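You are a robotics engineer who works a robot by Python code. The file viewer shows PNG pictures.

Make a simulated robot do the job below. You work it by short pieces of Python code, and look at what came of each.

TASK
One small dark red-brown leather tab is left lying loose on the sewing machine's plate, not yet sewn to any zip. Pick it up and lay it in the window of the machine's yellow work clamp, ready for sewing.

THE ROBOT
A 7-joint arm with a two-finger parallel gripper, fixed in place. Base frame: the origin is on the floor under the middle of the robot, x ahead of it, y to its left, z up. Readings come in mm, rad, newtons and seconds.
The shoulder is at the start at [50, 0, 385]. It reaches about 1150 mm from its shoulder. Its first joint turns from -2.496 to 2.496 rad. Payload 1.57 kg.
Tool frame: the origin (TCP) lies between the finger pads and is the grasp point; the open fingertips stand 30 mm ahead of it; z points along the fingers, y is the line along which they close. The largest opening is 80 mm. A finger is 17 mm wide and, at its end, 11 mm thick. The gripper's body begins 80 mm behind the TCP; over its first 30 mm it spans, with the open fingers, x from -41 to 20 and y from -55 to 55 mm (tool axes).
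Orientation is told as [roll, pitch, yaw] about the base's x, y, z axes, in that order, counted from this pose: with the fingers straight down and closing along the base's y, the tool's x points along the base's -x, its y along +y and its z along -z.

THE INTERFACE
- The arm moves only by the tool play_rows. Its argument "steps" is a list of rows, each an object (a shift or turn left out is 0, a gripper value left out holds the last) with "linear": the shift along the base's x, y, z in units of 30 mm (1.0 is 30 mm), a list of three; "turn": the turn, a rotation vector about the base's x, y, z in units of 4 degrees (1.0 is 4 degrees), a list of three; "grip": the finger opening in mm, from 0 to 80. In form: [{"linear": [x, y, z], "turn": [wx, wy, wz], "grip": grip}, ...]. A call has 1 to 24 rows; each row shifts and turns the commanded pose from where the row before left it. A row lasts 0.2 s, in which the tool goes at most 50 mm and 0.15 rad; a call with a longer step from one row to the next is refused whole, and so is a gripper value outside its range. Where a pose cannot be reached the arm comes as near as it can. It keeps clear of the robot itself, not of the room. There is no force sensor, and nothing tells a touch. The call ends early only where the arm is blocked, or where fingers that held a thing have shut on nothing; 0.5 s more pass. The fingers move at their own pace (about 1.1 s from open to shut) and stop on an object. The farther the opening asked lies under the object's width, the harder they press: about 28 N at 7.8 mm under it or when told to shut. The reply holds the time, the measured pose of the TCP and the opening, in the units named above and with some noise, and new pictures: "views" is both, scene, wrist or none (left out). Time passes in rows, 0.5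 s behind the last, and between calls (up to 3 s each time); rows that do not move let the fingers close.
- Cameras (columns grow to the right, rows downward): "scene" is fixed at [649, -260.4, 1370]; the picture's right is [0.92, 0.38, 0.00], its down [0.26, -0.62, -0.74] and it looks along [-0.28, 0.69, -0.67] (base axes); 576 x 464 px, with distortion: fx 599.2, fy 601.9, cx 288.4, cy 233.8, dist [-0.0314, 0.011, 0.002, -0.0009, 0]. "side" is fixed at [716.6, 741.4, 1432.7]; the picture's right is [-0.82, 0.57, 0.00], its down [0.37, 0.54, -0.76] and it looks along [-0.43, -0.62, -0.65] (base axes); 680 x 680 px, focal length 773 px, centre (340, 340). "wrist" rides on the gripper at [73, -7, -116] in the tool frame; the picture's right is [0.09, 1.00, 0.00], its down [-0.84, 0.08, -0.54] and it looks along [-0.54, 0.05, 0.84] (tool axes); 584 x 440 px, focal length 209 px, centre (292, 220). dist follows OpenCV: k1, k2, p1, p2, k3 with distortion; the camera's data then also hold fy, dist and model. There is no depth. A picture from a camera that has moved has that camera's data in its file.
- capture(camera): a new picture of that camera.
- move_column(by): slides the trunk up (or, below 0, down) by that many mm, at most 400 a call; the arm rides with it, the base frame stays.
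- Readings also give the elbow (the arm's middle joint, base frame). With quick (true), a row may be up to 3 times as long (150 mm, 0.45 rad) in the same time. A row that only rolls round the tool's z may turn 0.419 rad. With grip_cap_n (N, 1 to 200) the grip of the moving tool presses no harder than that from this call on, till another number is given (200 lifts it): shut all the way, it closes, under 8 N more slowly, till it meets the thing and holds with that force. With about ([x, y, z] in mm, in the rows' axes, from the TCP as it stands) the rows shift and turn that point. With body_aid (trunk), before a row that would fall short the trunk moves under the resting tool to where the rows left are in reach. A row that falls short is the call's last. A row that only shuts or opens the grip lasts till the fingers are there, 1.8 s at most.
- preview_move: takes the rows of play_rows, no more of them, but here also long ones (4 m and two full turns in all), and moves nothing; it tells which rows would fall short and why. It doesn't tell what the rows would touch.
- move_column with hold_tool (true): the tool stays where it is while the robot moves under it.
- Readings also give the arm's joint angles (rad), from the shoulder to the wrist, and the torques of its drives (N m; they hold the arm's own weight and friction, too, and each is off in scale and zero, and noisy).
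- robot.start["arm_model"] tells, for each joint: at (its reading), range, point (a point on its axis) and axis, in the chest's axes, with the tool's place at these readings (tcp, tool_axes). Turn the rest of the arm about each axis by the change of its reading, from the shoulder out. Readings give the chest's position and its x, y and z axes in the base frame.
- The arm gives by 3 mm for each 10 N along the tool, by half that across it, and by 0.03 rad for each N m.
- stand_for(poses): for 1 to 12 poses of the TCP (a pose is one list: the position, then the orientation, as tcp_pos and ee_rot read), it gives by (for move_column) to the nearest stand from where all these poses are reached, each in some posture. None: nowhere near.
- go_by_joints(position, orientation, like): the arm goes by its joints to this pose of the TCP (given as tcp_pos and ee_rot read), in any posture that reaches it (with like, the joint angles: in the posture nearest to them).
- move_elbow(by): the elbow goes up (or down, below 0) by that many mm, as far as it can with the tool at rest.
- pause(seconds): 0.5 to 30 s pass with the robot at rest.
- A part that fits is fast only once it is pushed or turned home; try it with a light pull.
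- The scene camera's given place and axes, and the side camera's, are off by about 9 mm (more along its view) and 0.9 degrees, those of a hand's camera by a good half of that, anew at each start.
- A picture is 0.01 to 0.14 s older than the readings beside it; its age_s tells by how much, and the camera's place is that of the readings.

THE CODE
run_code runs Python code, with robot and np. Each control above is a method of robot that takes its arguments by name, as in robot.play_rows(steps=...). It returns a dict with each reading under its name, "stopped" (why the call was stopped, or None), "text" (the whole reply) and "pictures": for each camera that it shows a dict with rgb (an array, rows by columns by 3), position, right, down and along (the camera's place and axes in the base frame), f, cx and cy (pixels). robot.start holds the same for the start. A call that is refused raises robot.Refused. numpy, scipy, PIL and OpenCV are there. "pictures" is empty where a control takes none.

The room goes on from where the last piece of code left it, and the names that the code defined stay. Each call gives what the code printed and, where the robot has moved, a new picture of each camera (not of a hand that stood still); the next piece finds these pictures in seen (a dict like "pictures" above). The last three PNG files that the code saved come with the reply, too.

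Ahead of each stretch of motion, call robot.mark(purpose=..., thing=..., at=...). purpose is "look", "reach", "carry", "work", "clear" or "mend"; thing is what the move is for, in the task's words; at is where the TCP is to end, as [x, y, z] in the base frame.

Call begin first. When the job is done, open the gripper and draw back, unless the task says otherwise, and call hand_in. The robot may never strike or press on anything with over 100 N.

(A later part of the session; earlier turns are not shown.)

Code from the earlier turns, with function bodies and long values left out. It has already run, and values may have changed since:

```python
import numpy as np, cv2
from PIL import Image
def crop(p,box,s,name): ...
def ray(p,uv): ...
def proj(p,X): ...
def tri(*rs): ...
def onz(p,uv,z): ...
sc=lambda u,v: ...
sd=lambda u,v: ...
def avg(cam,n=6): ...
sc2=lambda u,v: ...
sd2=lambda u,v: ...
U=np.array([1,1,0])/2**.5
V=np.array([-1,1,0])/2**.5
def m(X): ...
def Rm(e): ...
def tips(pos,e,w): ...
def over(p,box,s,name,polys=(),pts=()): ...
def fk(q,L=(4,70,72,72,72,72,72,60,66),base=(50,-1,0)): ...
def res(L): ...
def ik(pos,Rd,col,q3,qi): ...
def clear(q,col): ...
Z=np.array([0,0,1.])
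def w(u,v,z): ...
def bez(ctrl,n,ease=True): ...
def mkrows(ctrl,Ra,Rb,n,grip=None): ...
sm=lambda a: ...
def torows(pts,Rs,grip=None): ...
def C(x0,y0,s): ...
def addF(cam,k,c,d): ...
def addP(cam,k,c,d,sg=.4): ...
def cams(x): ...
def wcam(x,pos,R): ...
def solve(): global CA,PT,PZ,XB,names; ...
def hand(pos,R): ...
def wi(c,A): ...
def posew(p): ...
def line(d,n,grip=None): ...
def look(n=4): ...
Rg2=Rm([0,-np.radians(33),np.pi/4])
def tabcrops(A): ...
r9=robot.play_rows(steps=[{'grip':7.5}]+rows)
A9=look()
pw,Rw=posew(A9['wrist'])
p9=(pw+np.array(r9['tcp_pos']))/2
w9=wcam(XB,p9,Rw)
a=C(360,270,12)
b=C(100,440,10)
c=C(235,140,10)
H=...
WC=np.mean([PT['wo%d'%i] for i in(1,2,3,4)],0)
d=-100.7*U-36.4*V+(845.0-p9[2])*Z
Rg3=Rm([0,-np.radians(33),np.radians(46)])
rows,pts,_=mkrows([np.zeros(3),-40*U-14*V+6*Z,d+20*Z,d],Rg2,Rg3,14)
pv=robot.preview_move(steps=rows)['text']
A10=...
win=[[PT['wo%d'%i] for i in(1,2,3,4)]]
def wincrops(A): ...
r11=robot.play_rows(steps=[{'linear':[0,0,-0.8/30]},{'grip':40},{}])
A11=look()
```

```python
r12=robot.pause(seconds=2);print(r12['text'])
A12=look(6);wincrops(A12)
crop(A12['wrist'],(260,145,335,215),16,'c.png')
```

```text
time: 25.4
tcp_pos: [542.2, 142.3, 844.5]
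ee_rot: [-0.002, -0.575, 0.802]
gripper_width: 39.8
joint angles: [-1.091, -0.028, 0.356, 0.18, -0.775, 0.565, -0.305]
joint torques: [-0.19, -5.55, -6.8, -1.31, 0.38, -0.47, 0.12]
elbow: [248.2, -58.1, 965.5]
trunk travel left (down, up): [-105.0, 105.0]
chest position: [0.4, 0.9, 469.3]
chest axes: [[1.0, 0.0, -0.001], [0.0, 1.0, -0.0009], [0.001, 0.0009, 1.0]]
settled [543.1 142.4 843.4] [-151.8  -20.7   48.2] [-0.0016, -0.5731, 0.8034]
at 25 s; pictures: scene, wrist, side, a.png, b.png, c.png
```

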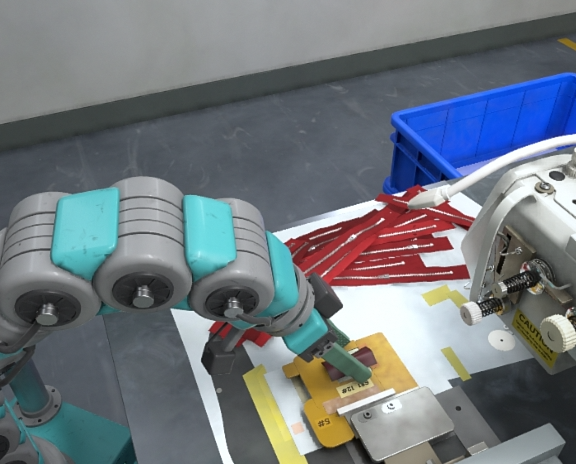

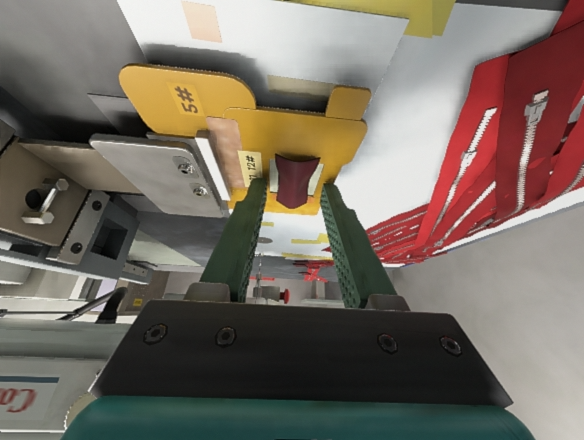

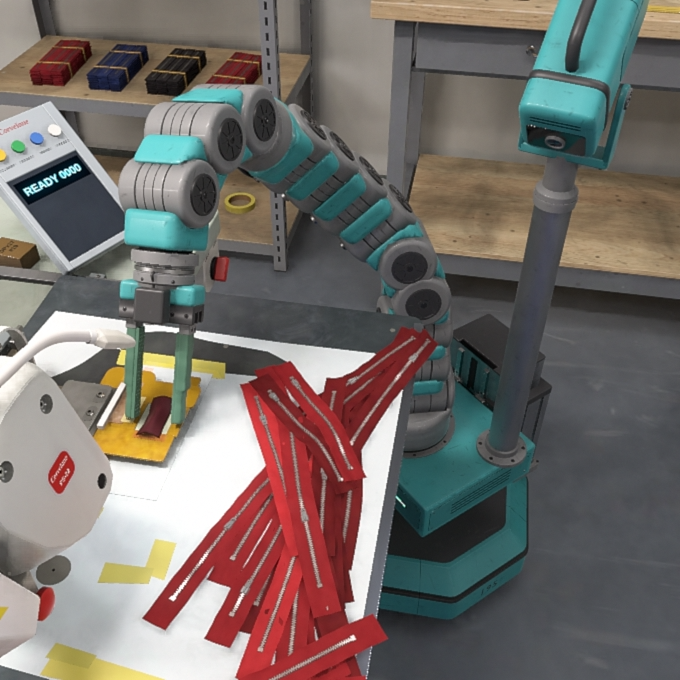

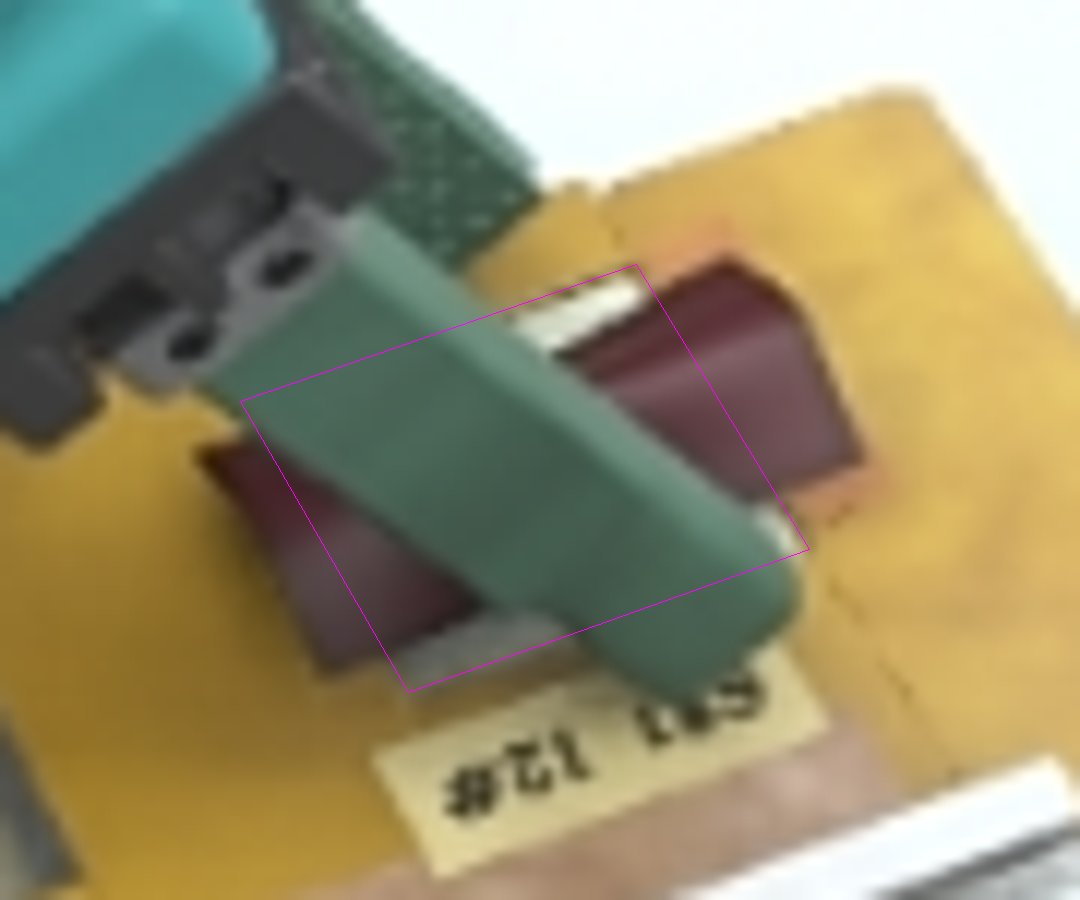

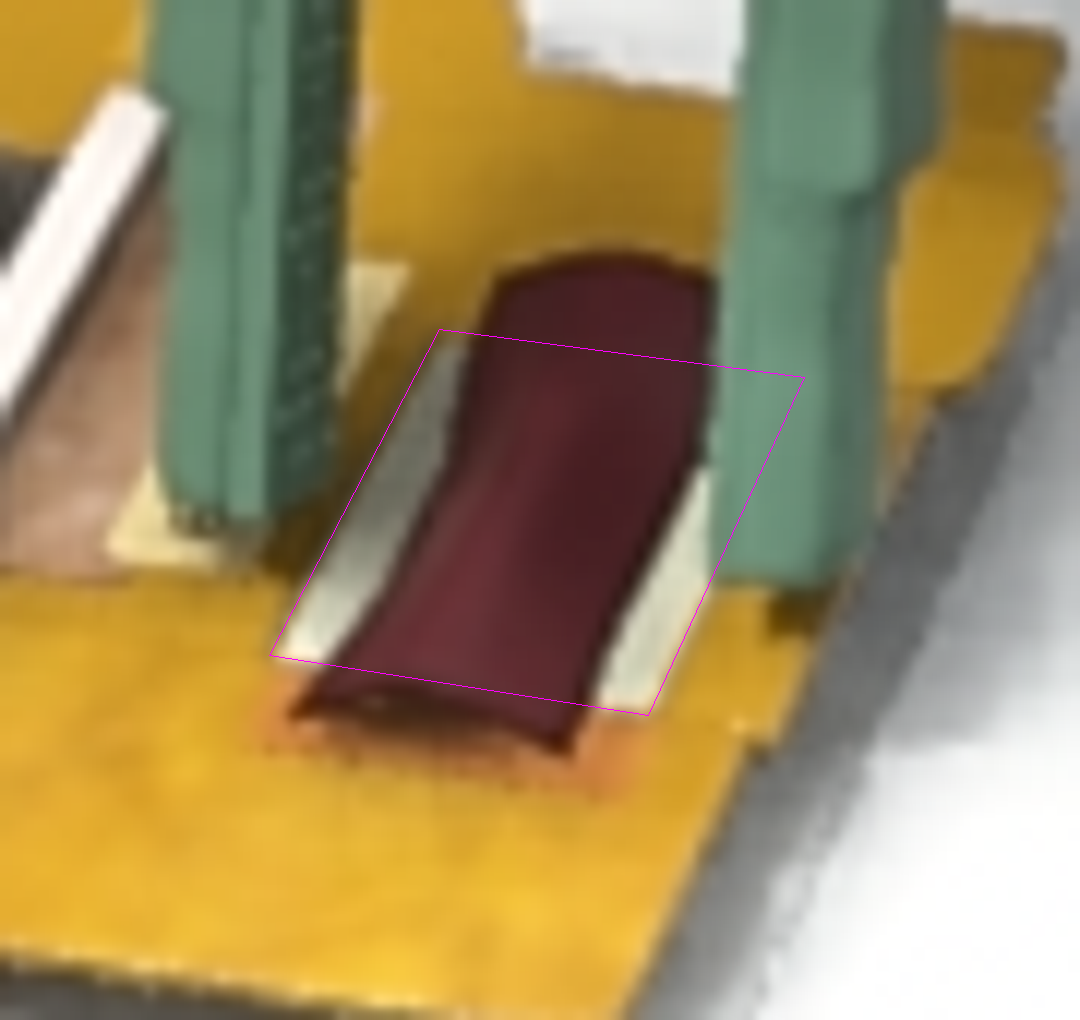

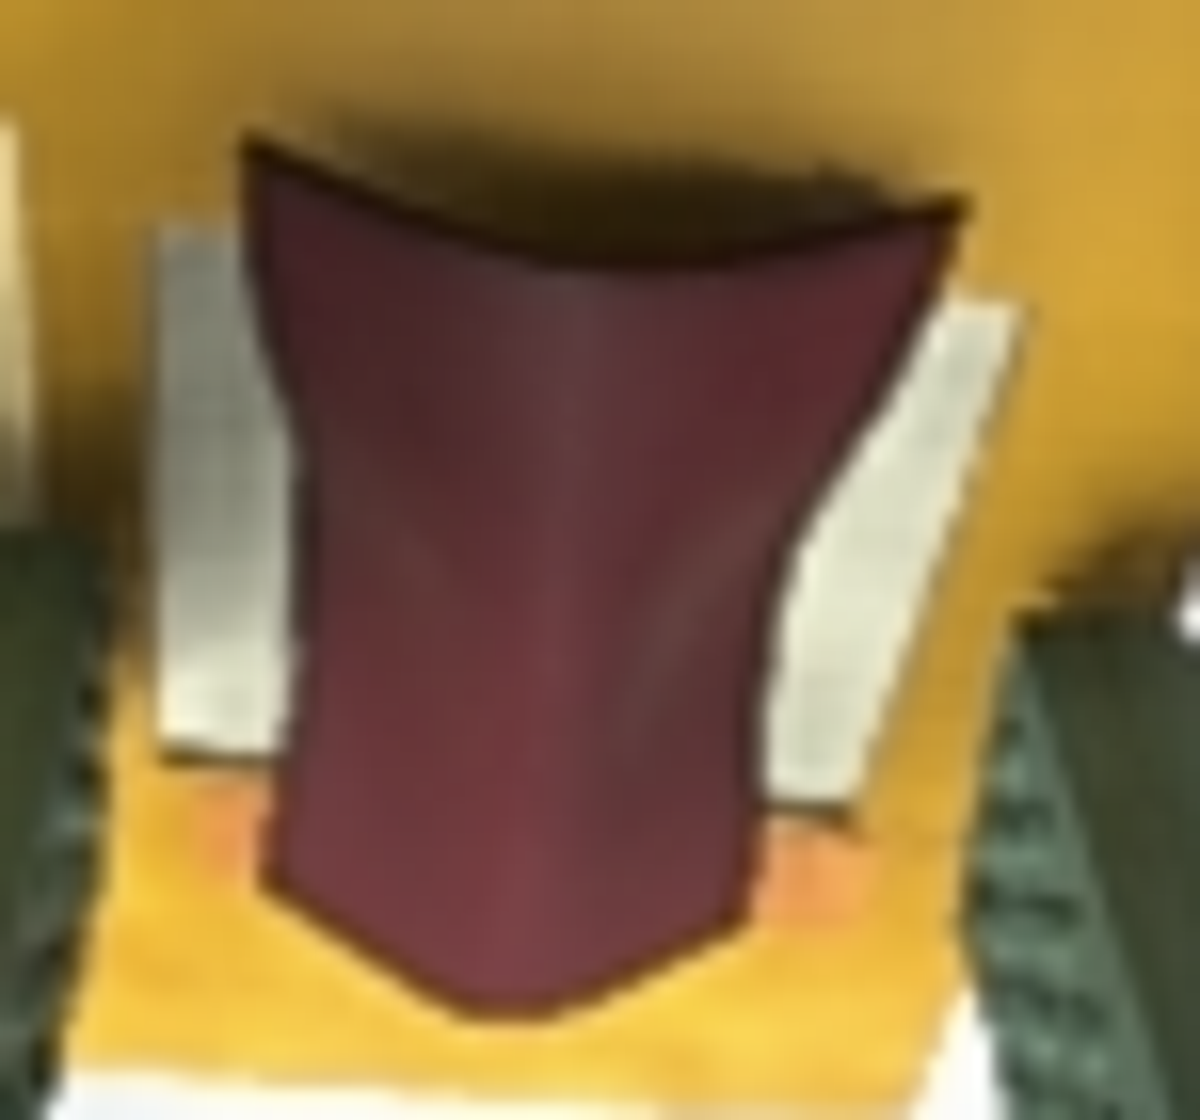

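```python
cur=np.array([542.7,142.3,844.1]);d=-21.5*U+0.2*Z
rows,_,_=mkrows([np.zeros(3),d/2+3*Z,d],Rg3,Rg3,5)
robot.mark(purpose='mend',thing='leather tab',at=[float(x) for x in cur+d])
r13=robot.play_rows(steps=rows+[{},{'grip':12}]);print(r13['text'])
A13=look();wincrops(A13)
```

```text
time: 27.6
tcp_pos: [528.2, 126.7, 844.5]
ee_rot: [-0.002, -0.575, 0.799]
gripper_width: 11.9
joint angles: [-1.063, -0.047, 0.356, 0.201, -0.782, 0.565, -0.281]
joint torques: [-0.12, -4.81, -6.16, -1.38, 0.41, -0.45, 0.11]
elbow: [235.1, -75.8, 964.3]
joints allow a turn about the tool's z of: [3.491, -2.967]
trunk travel left (down, up): [-105.0, 105.0]
chest position: [0.3, 0.9, 469.3]
chest axes: [[1.0, 0.0, -0.0009], [0.0, 1.0, -0.0007], [0.0009, 0.0007, 1.0]]
settled [529.  129.1 844.9] [-171.1  -20.2   49.7] [-0.0033, -0.5755, 0.801]
at 28 s; pictures: scene, wrist, side, a.png, b.png, c.png
```

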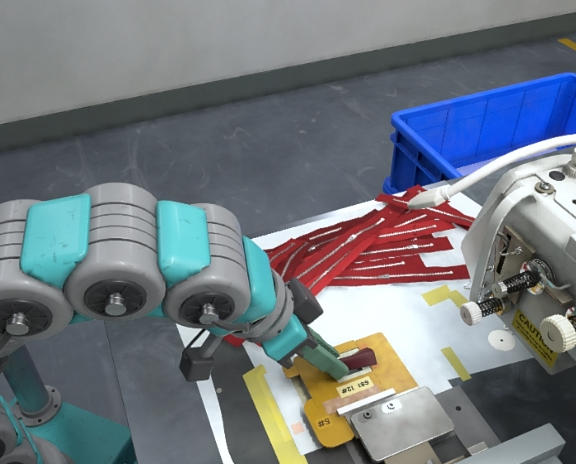

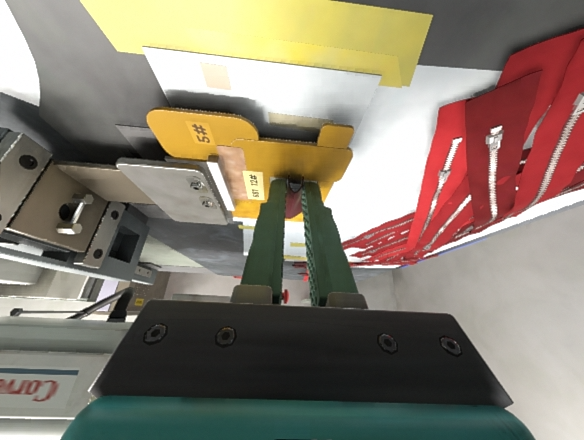

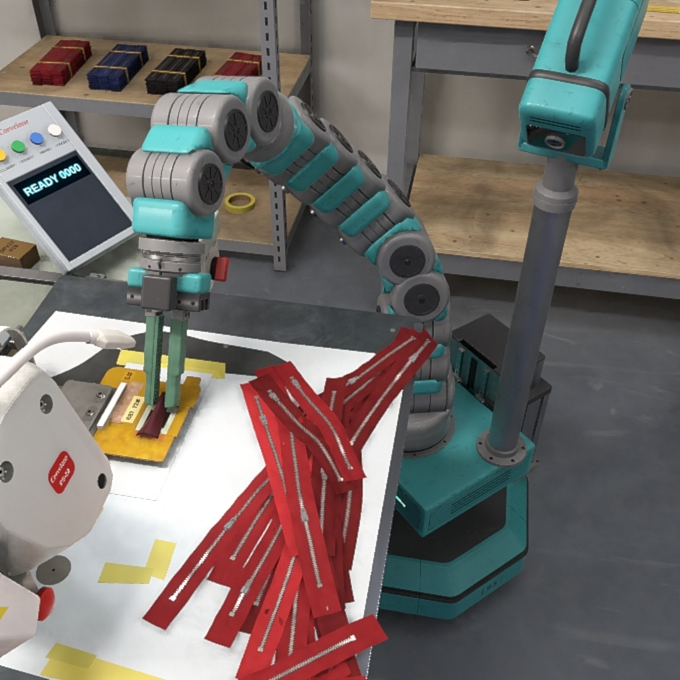

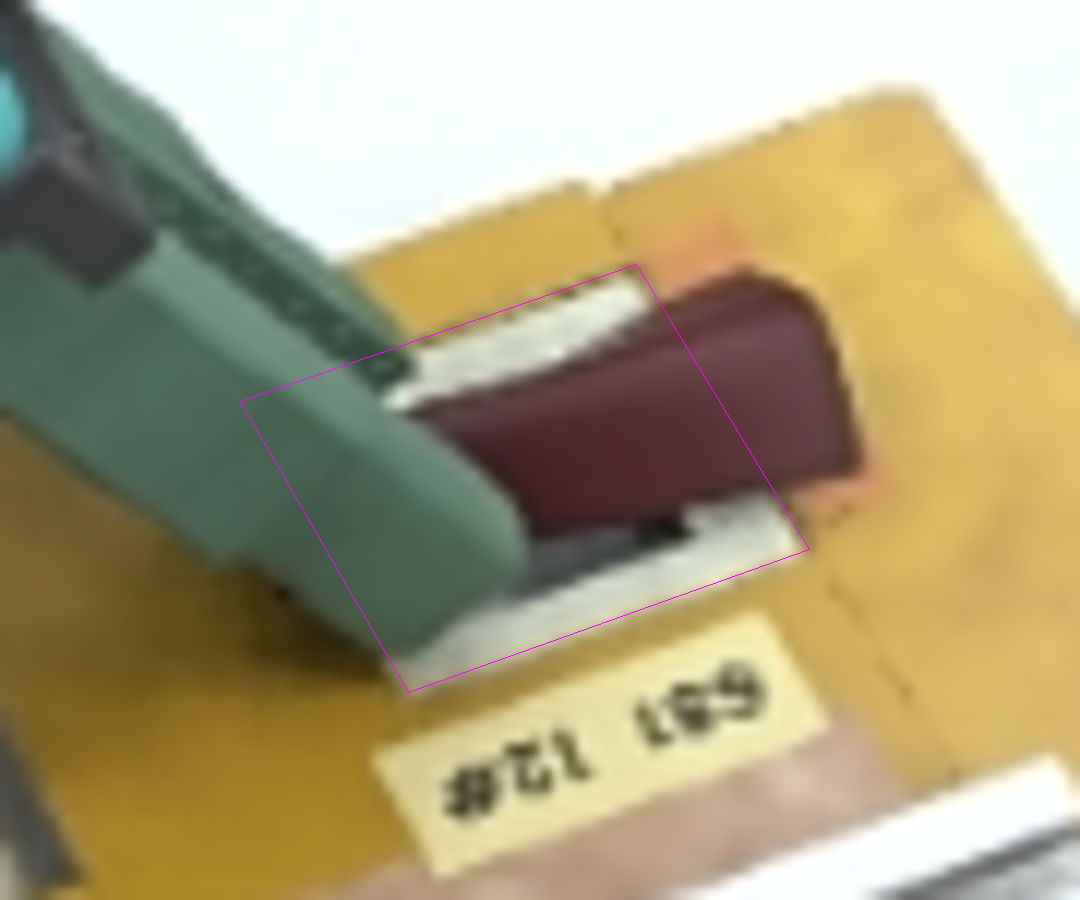

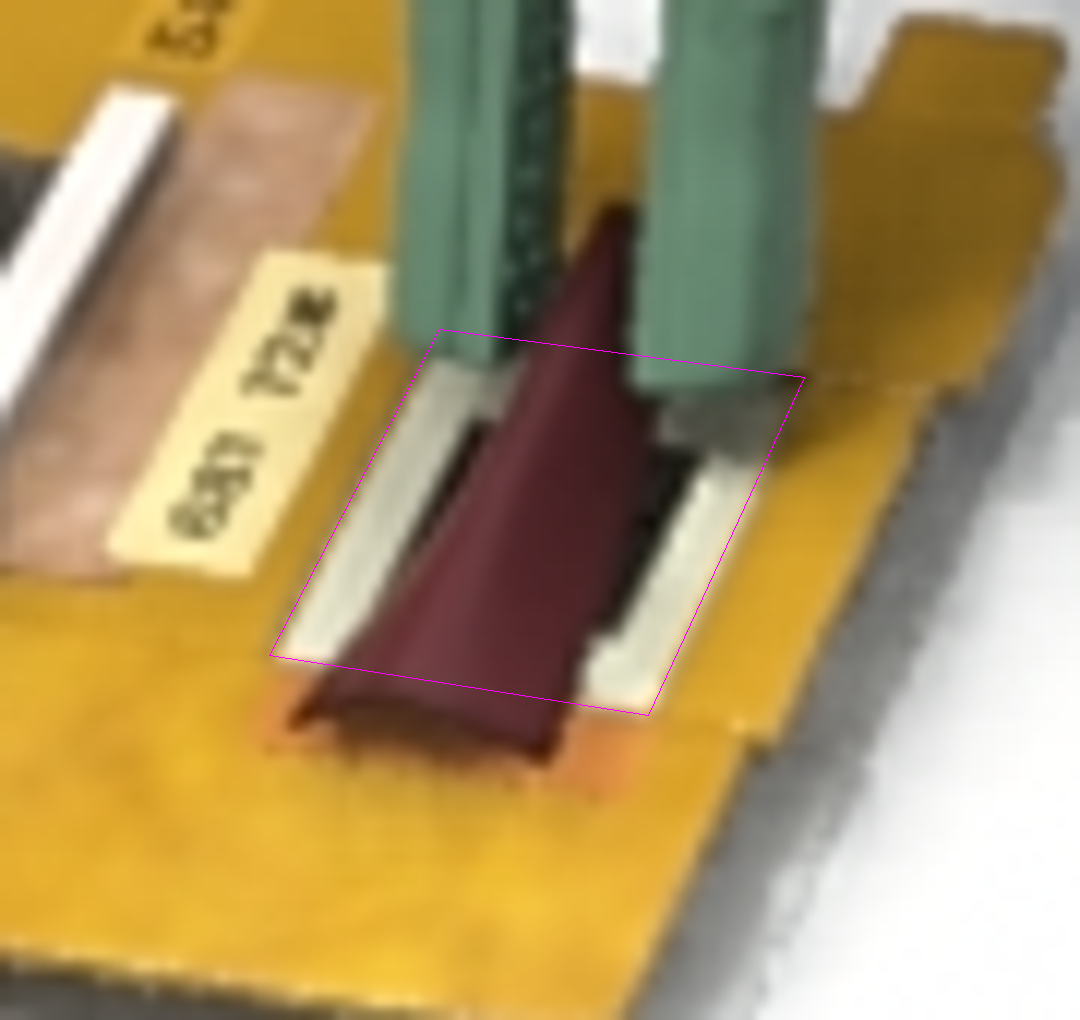

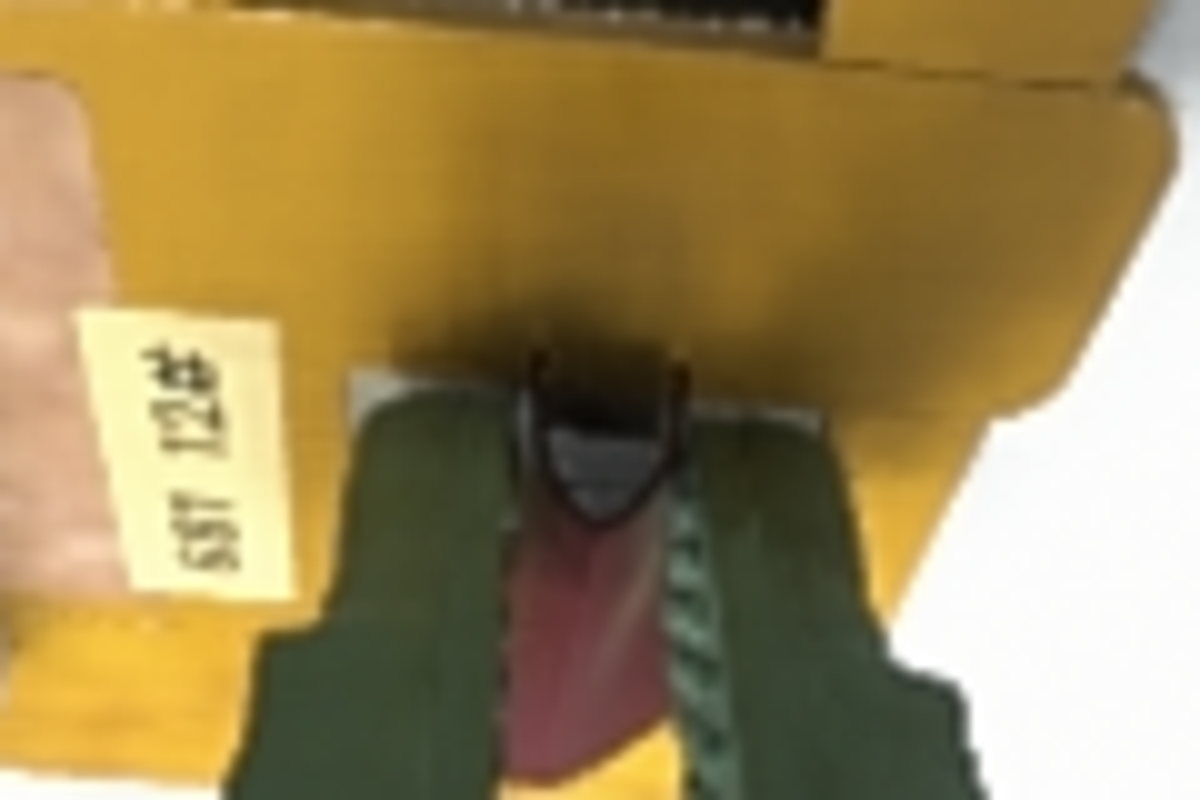

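```python
robot.mark(purpose='clear',thing='leather tab',at=[528.3,127.5,844.6])
r14=robot.play_rows(steps=[{'grip':40}]);print(r14['text'])
A14=look();wincrops(A14)
```

```text
time: 28.6
tcp_pos: [529.4, 126.3, 845.1]
ee_rot: [-0.004, -0.576, 0.801]
gripper_width: 39.7
joint angles: [-1.063, -0.047, 0.356, 0.199, -0.782, 0.565, -0.284]
joint torques: [-0.12, -5.56, -6.68, -1.42, 0.38, -0.48, 0.08]
elbow: [235.1, -75.8, 964.3]
joints allow a turn about the tool's z of: [3.491, -2.967]
trunk travel left (down, up): [-105.0, 105.0]
chest position: [0.3, 0.9, 469.3]
chest axes: [[1.0, 0.0, -0.0009], [0.0, 1.0, -0.0008], [0.0009, 0.0008, 1.0]]
settled [528.2 128.5 845.4] [-172.2  -20.1   50.2] [-0.0047, -0.5727, 0.8027]
at 29 s; pictures: scene, wrist, side, a.png, b.png, c.png
```

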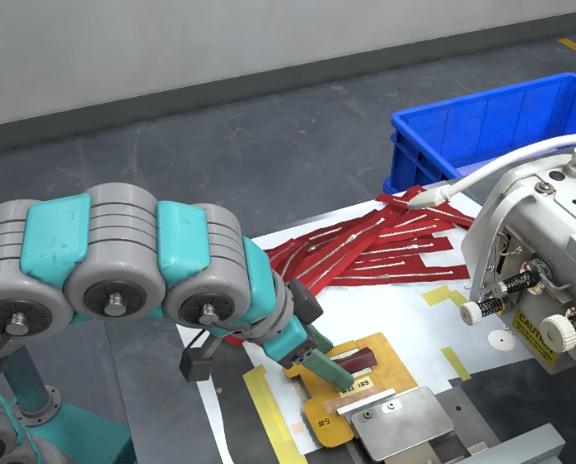

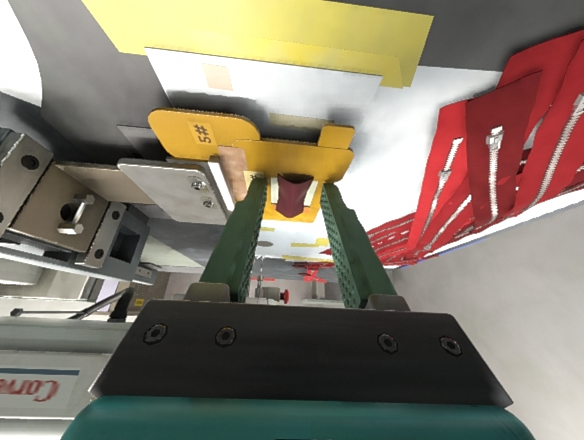

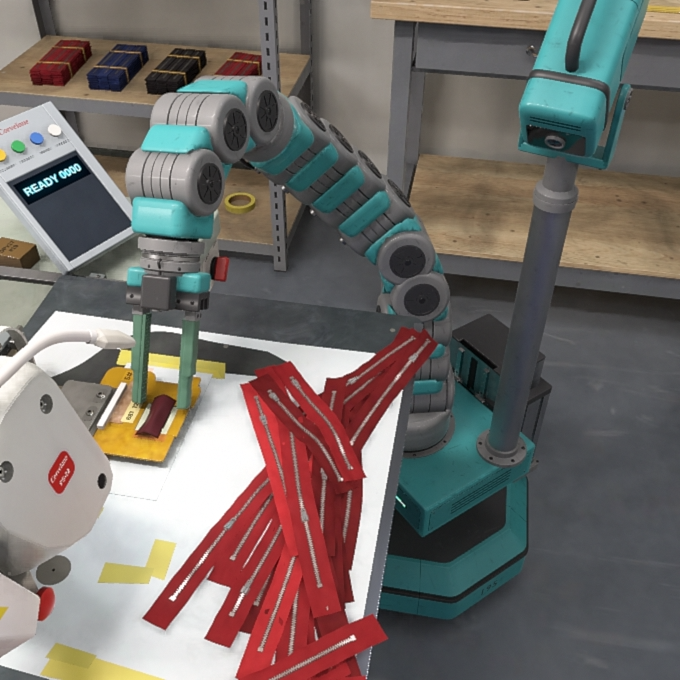

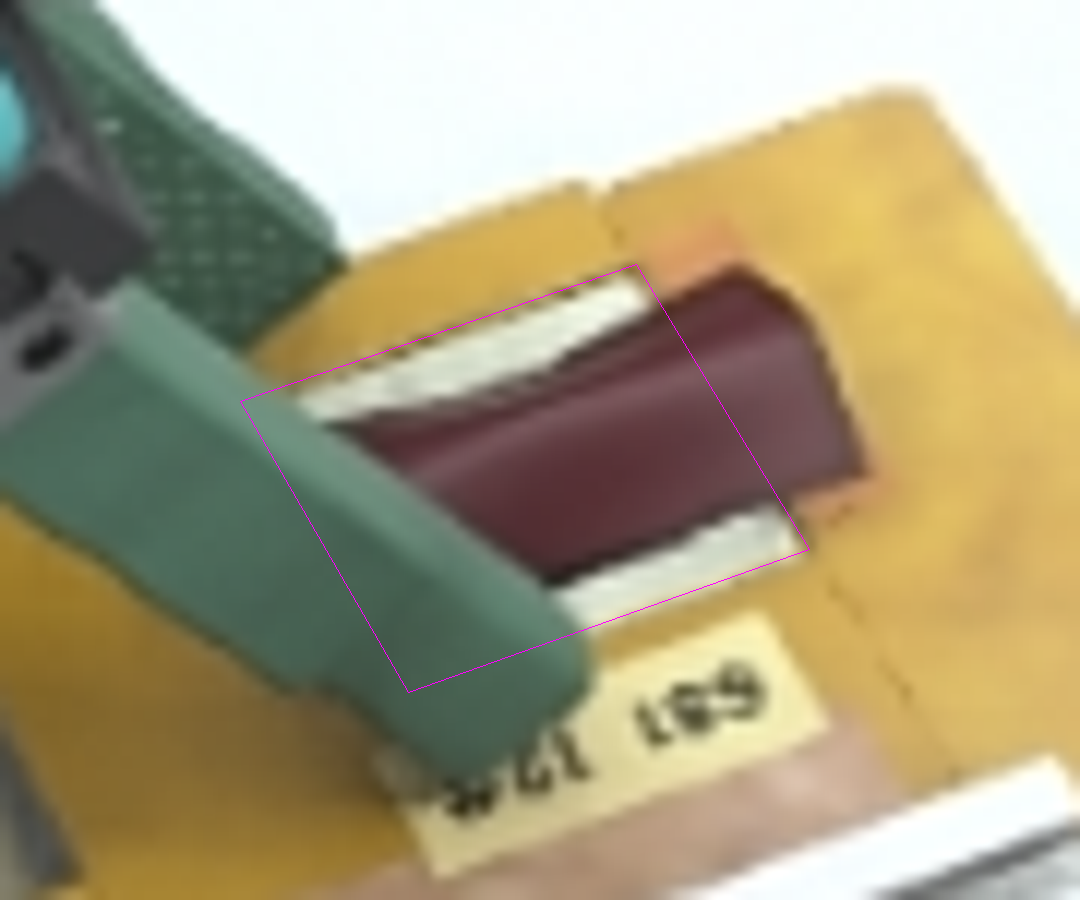

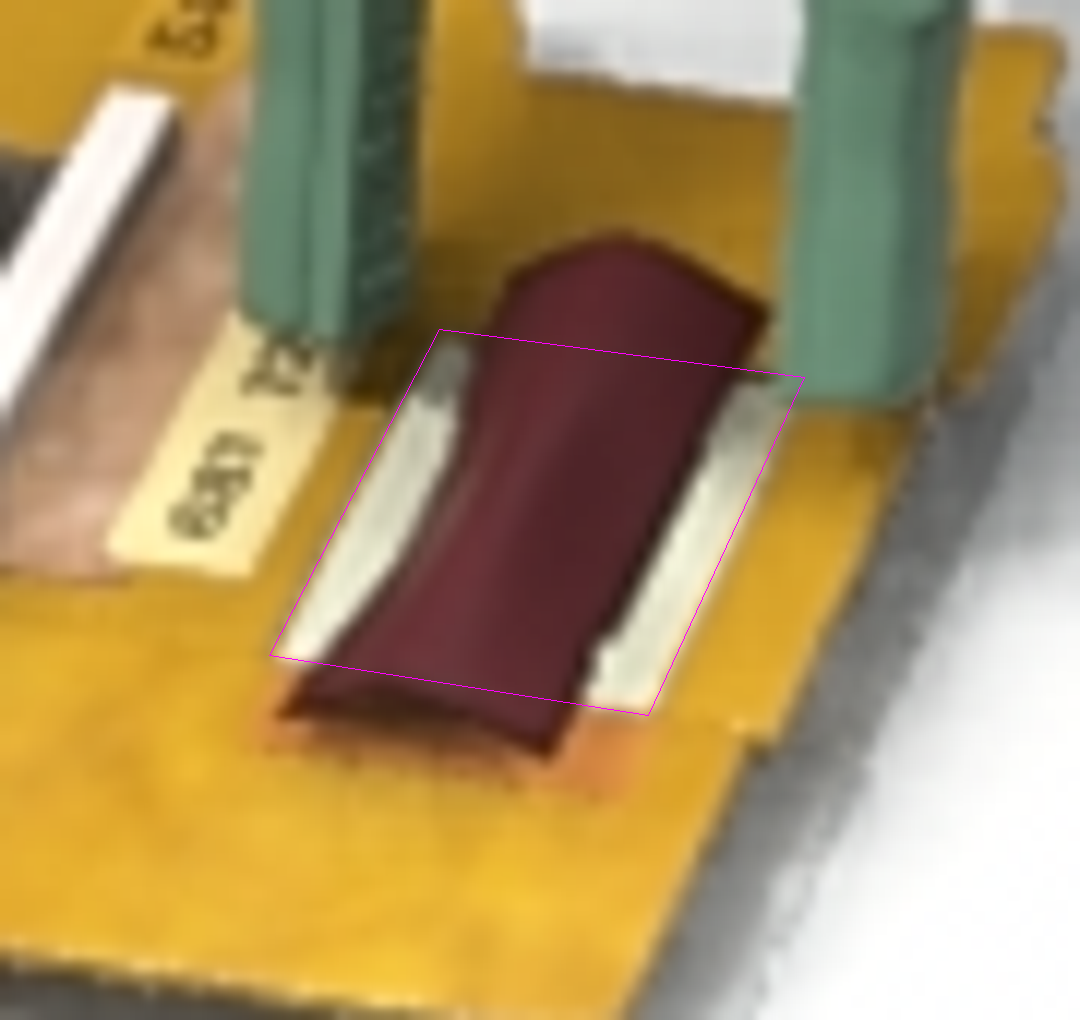

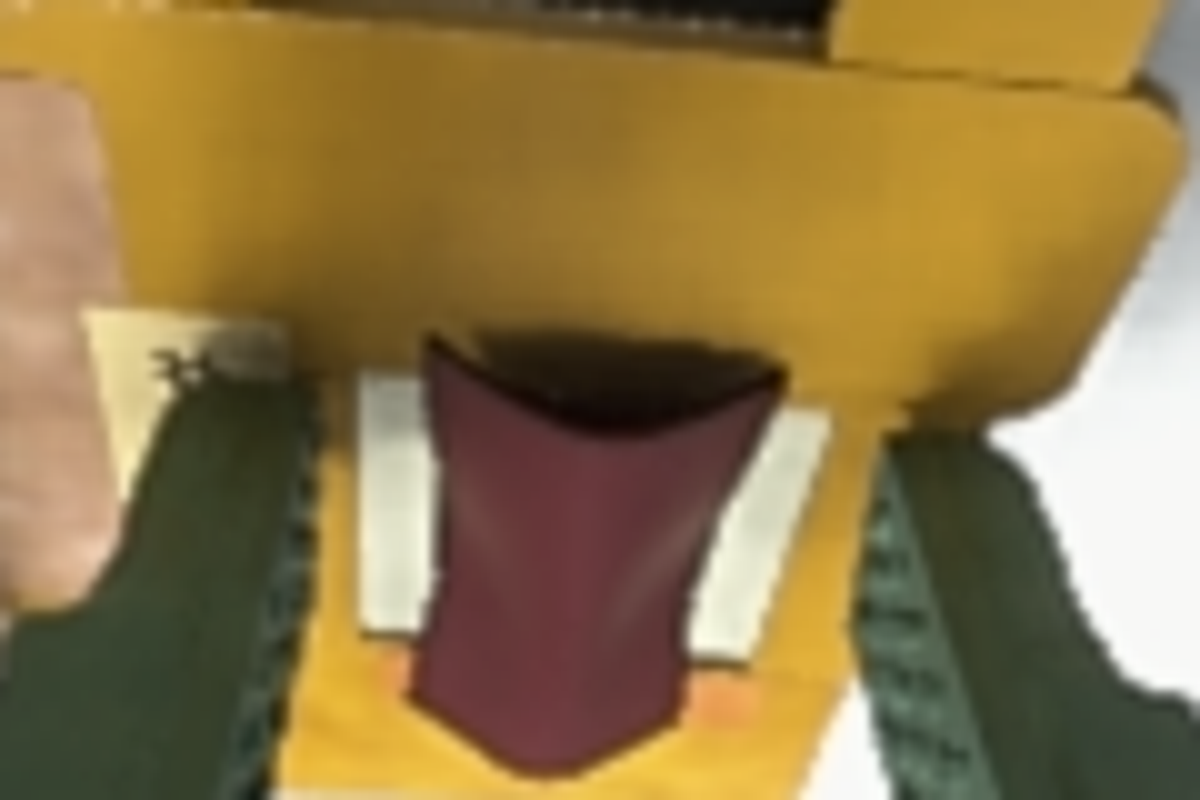

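```python
A15=look(12)
def gam(p): return dict(p,rgb=(255*(p['rgb']/255.)**.55).astype(np.uint8))
def strip(cam,As,box,s,name):
    ims=[]
    for A in As:
        over(gam(wi(cam,A)),box,s,'t.jpg',[],[PT['wi%d'%i] for i in(1,2,3,4)]);ims.append(np.array(Image.open('t.jpg')))
    Image.fromarray(np.hstack(ims)).save(name)
strip('scene',[A12,A13,A15],(322,340,382,386),11,'a.png')
strip('side',[A12,A13,A15],(131,390,181,443),13,'b.png')
crop(gam(A15['wrist']),(265,165,325,225),18,'c.png')
a=C(305,325,12);b=C(112,375,12);c=C(235,140,10);w15=wcam(XB,*posew(A15['wrist']))
for n,rs in {'C':[(CA['scene'],a(740,264)),(CA['side'],b(553,760))],'D':[(CA['scene'],a(870,473)),(CA['side'],b(273,716))],'farridge':[(CA['scene'],a(803,312)),(CA['side'],b(410,692))],
 'A':[(CA['side'],b(772,315)),(w15,c(790,373))],'B':[(CA['side'],b(508,277)),(w15,c(425,333))],'nearridge':[(CA['side'],b(625,232)),(w15,c(605,432))]}.items():
    X,e=tri(*[ray(*r) for r in rs]);print(n,m(X),round(X[2],1),np.array(e))
```

```text
settled [528.2 128.5 845.4] [-172.2  -20.1   50.2] [-0.0047, -0.5727, 0.8027]
C [-111.4   -8.1   21.1] 816.3 [0.1 0.1]
D [-111.6  -34.5   21.1] 816.3 [0.1 0.1]
farridge [-111.3  -20.1   27.8] 823.0 [0.4 0.4]
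A [-168.3   -7.7   20.4] 815.6 [0.6 0.6]
B [-168.5  -33.6   20.2] 815.3 [0.7 0.7]
nearridge [-169.3  -21.    27.6] 822.8 [0.9 0.9]
at 29 s; pictures: a.png, b.png, c.png
```

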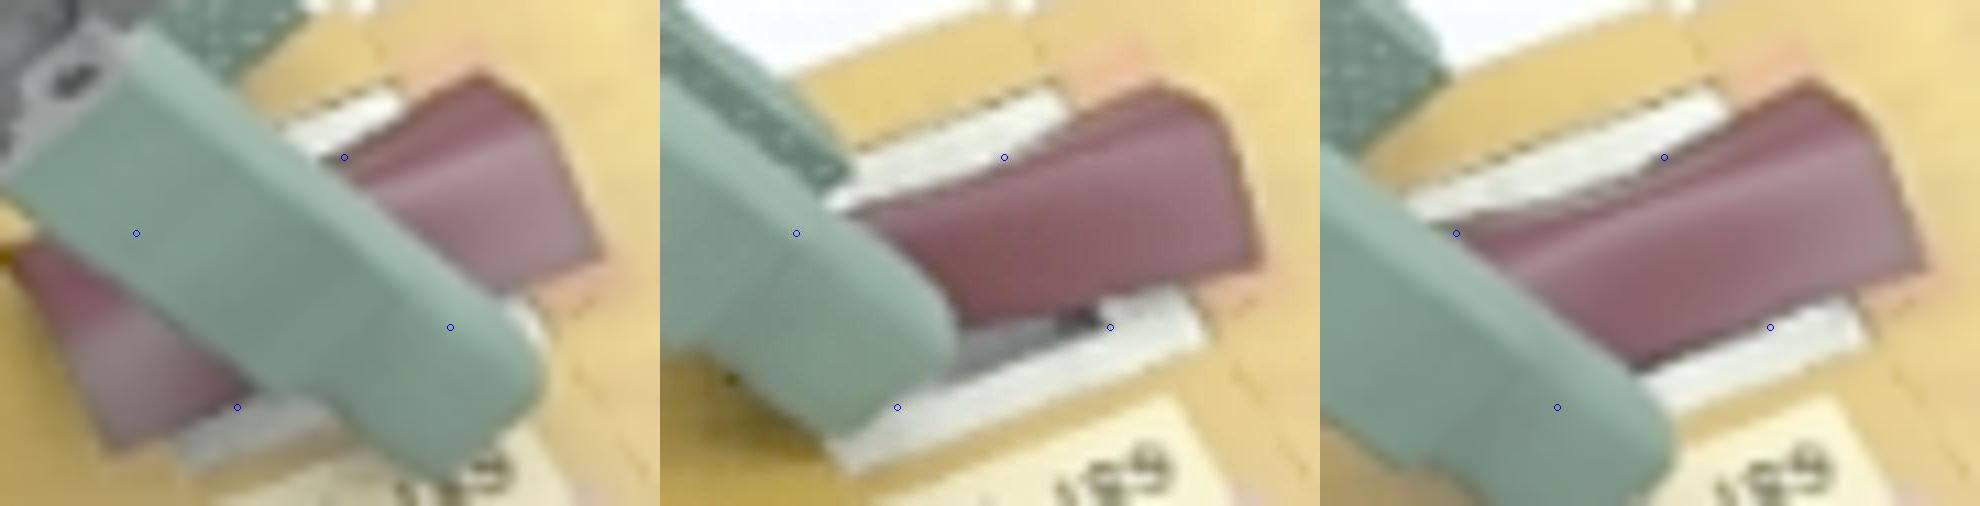

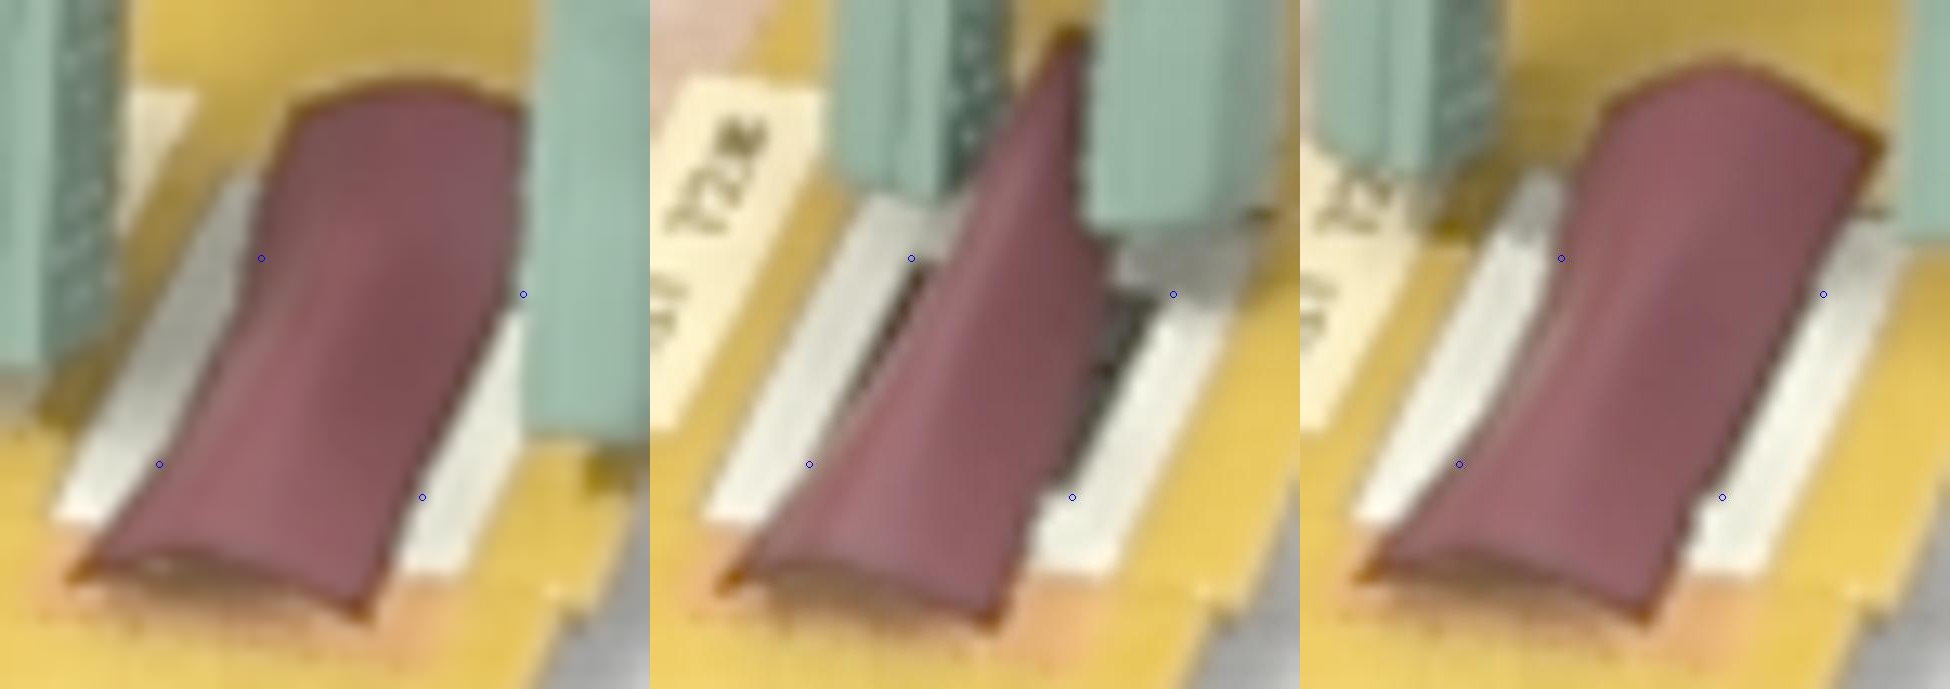

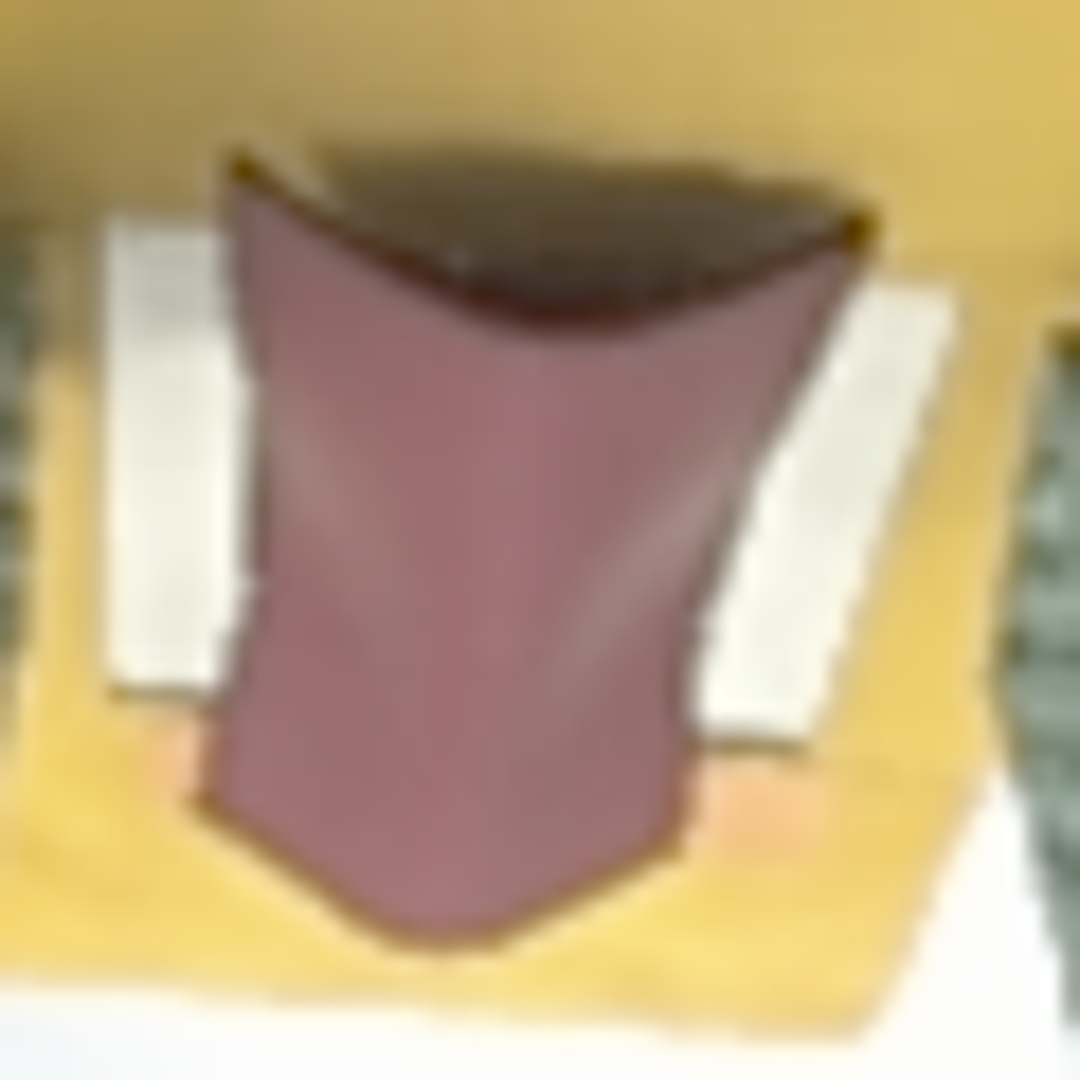

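```python
cur=np.array([528.6,127.5,845.0]);d=4.0*V+2.5*Z-0.7*U
rows,_,_=mkrows([np.zeros(3),5*Z,d+3*Z,d],Rg3,Rg3,5)
robot.mark(purpose='mend',thing='leather tab',at=[float(x) for x in cur+d])
r16=robot.play_rows(steps=[{'grip':12}]+rows);print(r16['text'])
A16=look();wincrops(A16)
```

```text
time: 30.7
tcp_pos: [524.6, 129.6, 847.1]
ee_rot: [-0.005, -0.572, 0.801]
gripper_width: 12.0
joint angles: [-1.063, -0.047, 0.351, 0.199, -0.775, 0.567, -0.276]
joint torques: [-0.01, -5.61, -6.32, -1.17, 0.37, -0.38, 0.03]
elbow: [234.6, -74.4, 966.9]
joints allow a turn about the tool's z of: [3.491, -2.967]
trunk travel left (down, up): [-105.0, 105.0]
chest position: [0.3, 0.9, 469.3]
chest axes: [[1.0, 0.0, -0.0009], [0.0, 1.0, -0.0008], [0.0009, 0.0008, 1.0]]
settled [525.3 129.7 847.5] [-173.4  -17.2   52.3] [-0.0034, -0.5731, 0.8038]
at 31 s; pictures: scene, wrist, side, a.png, b.png, c.png
```

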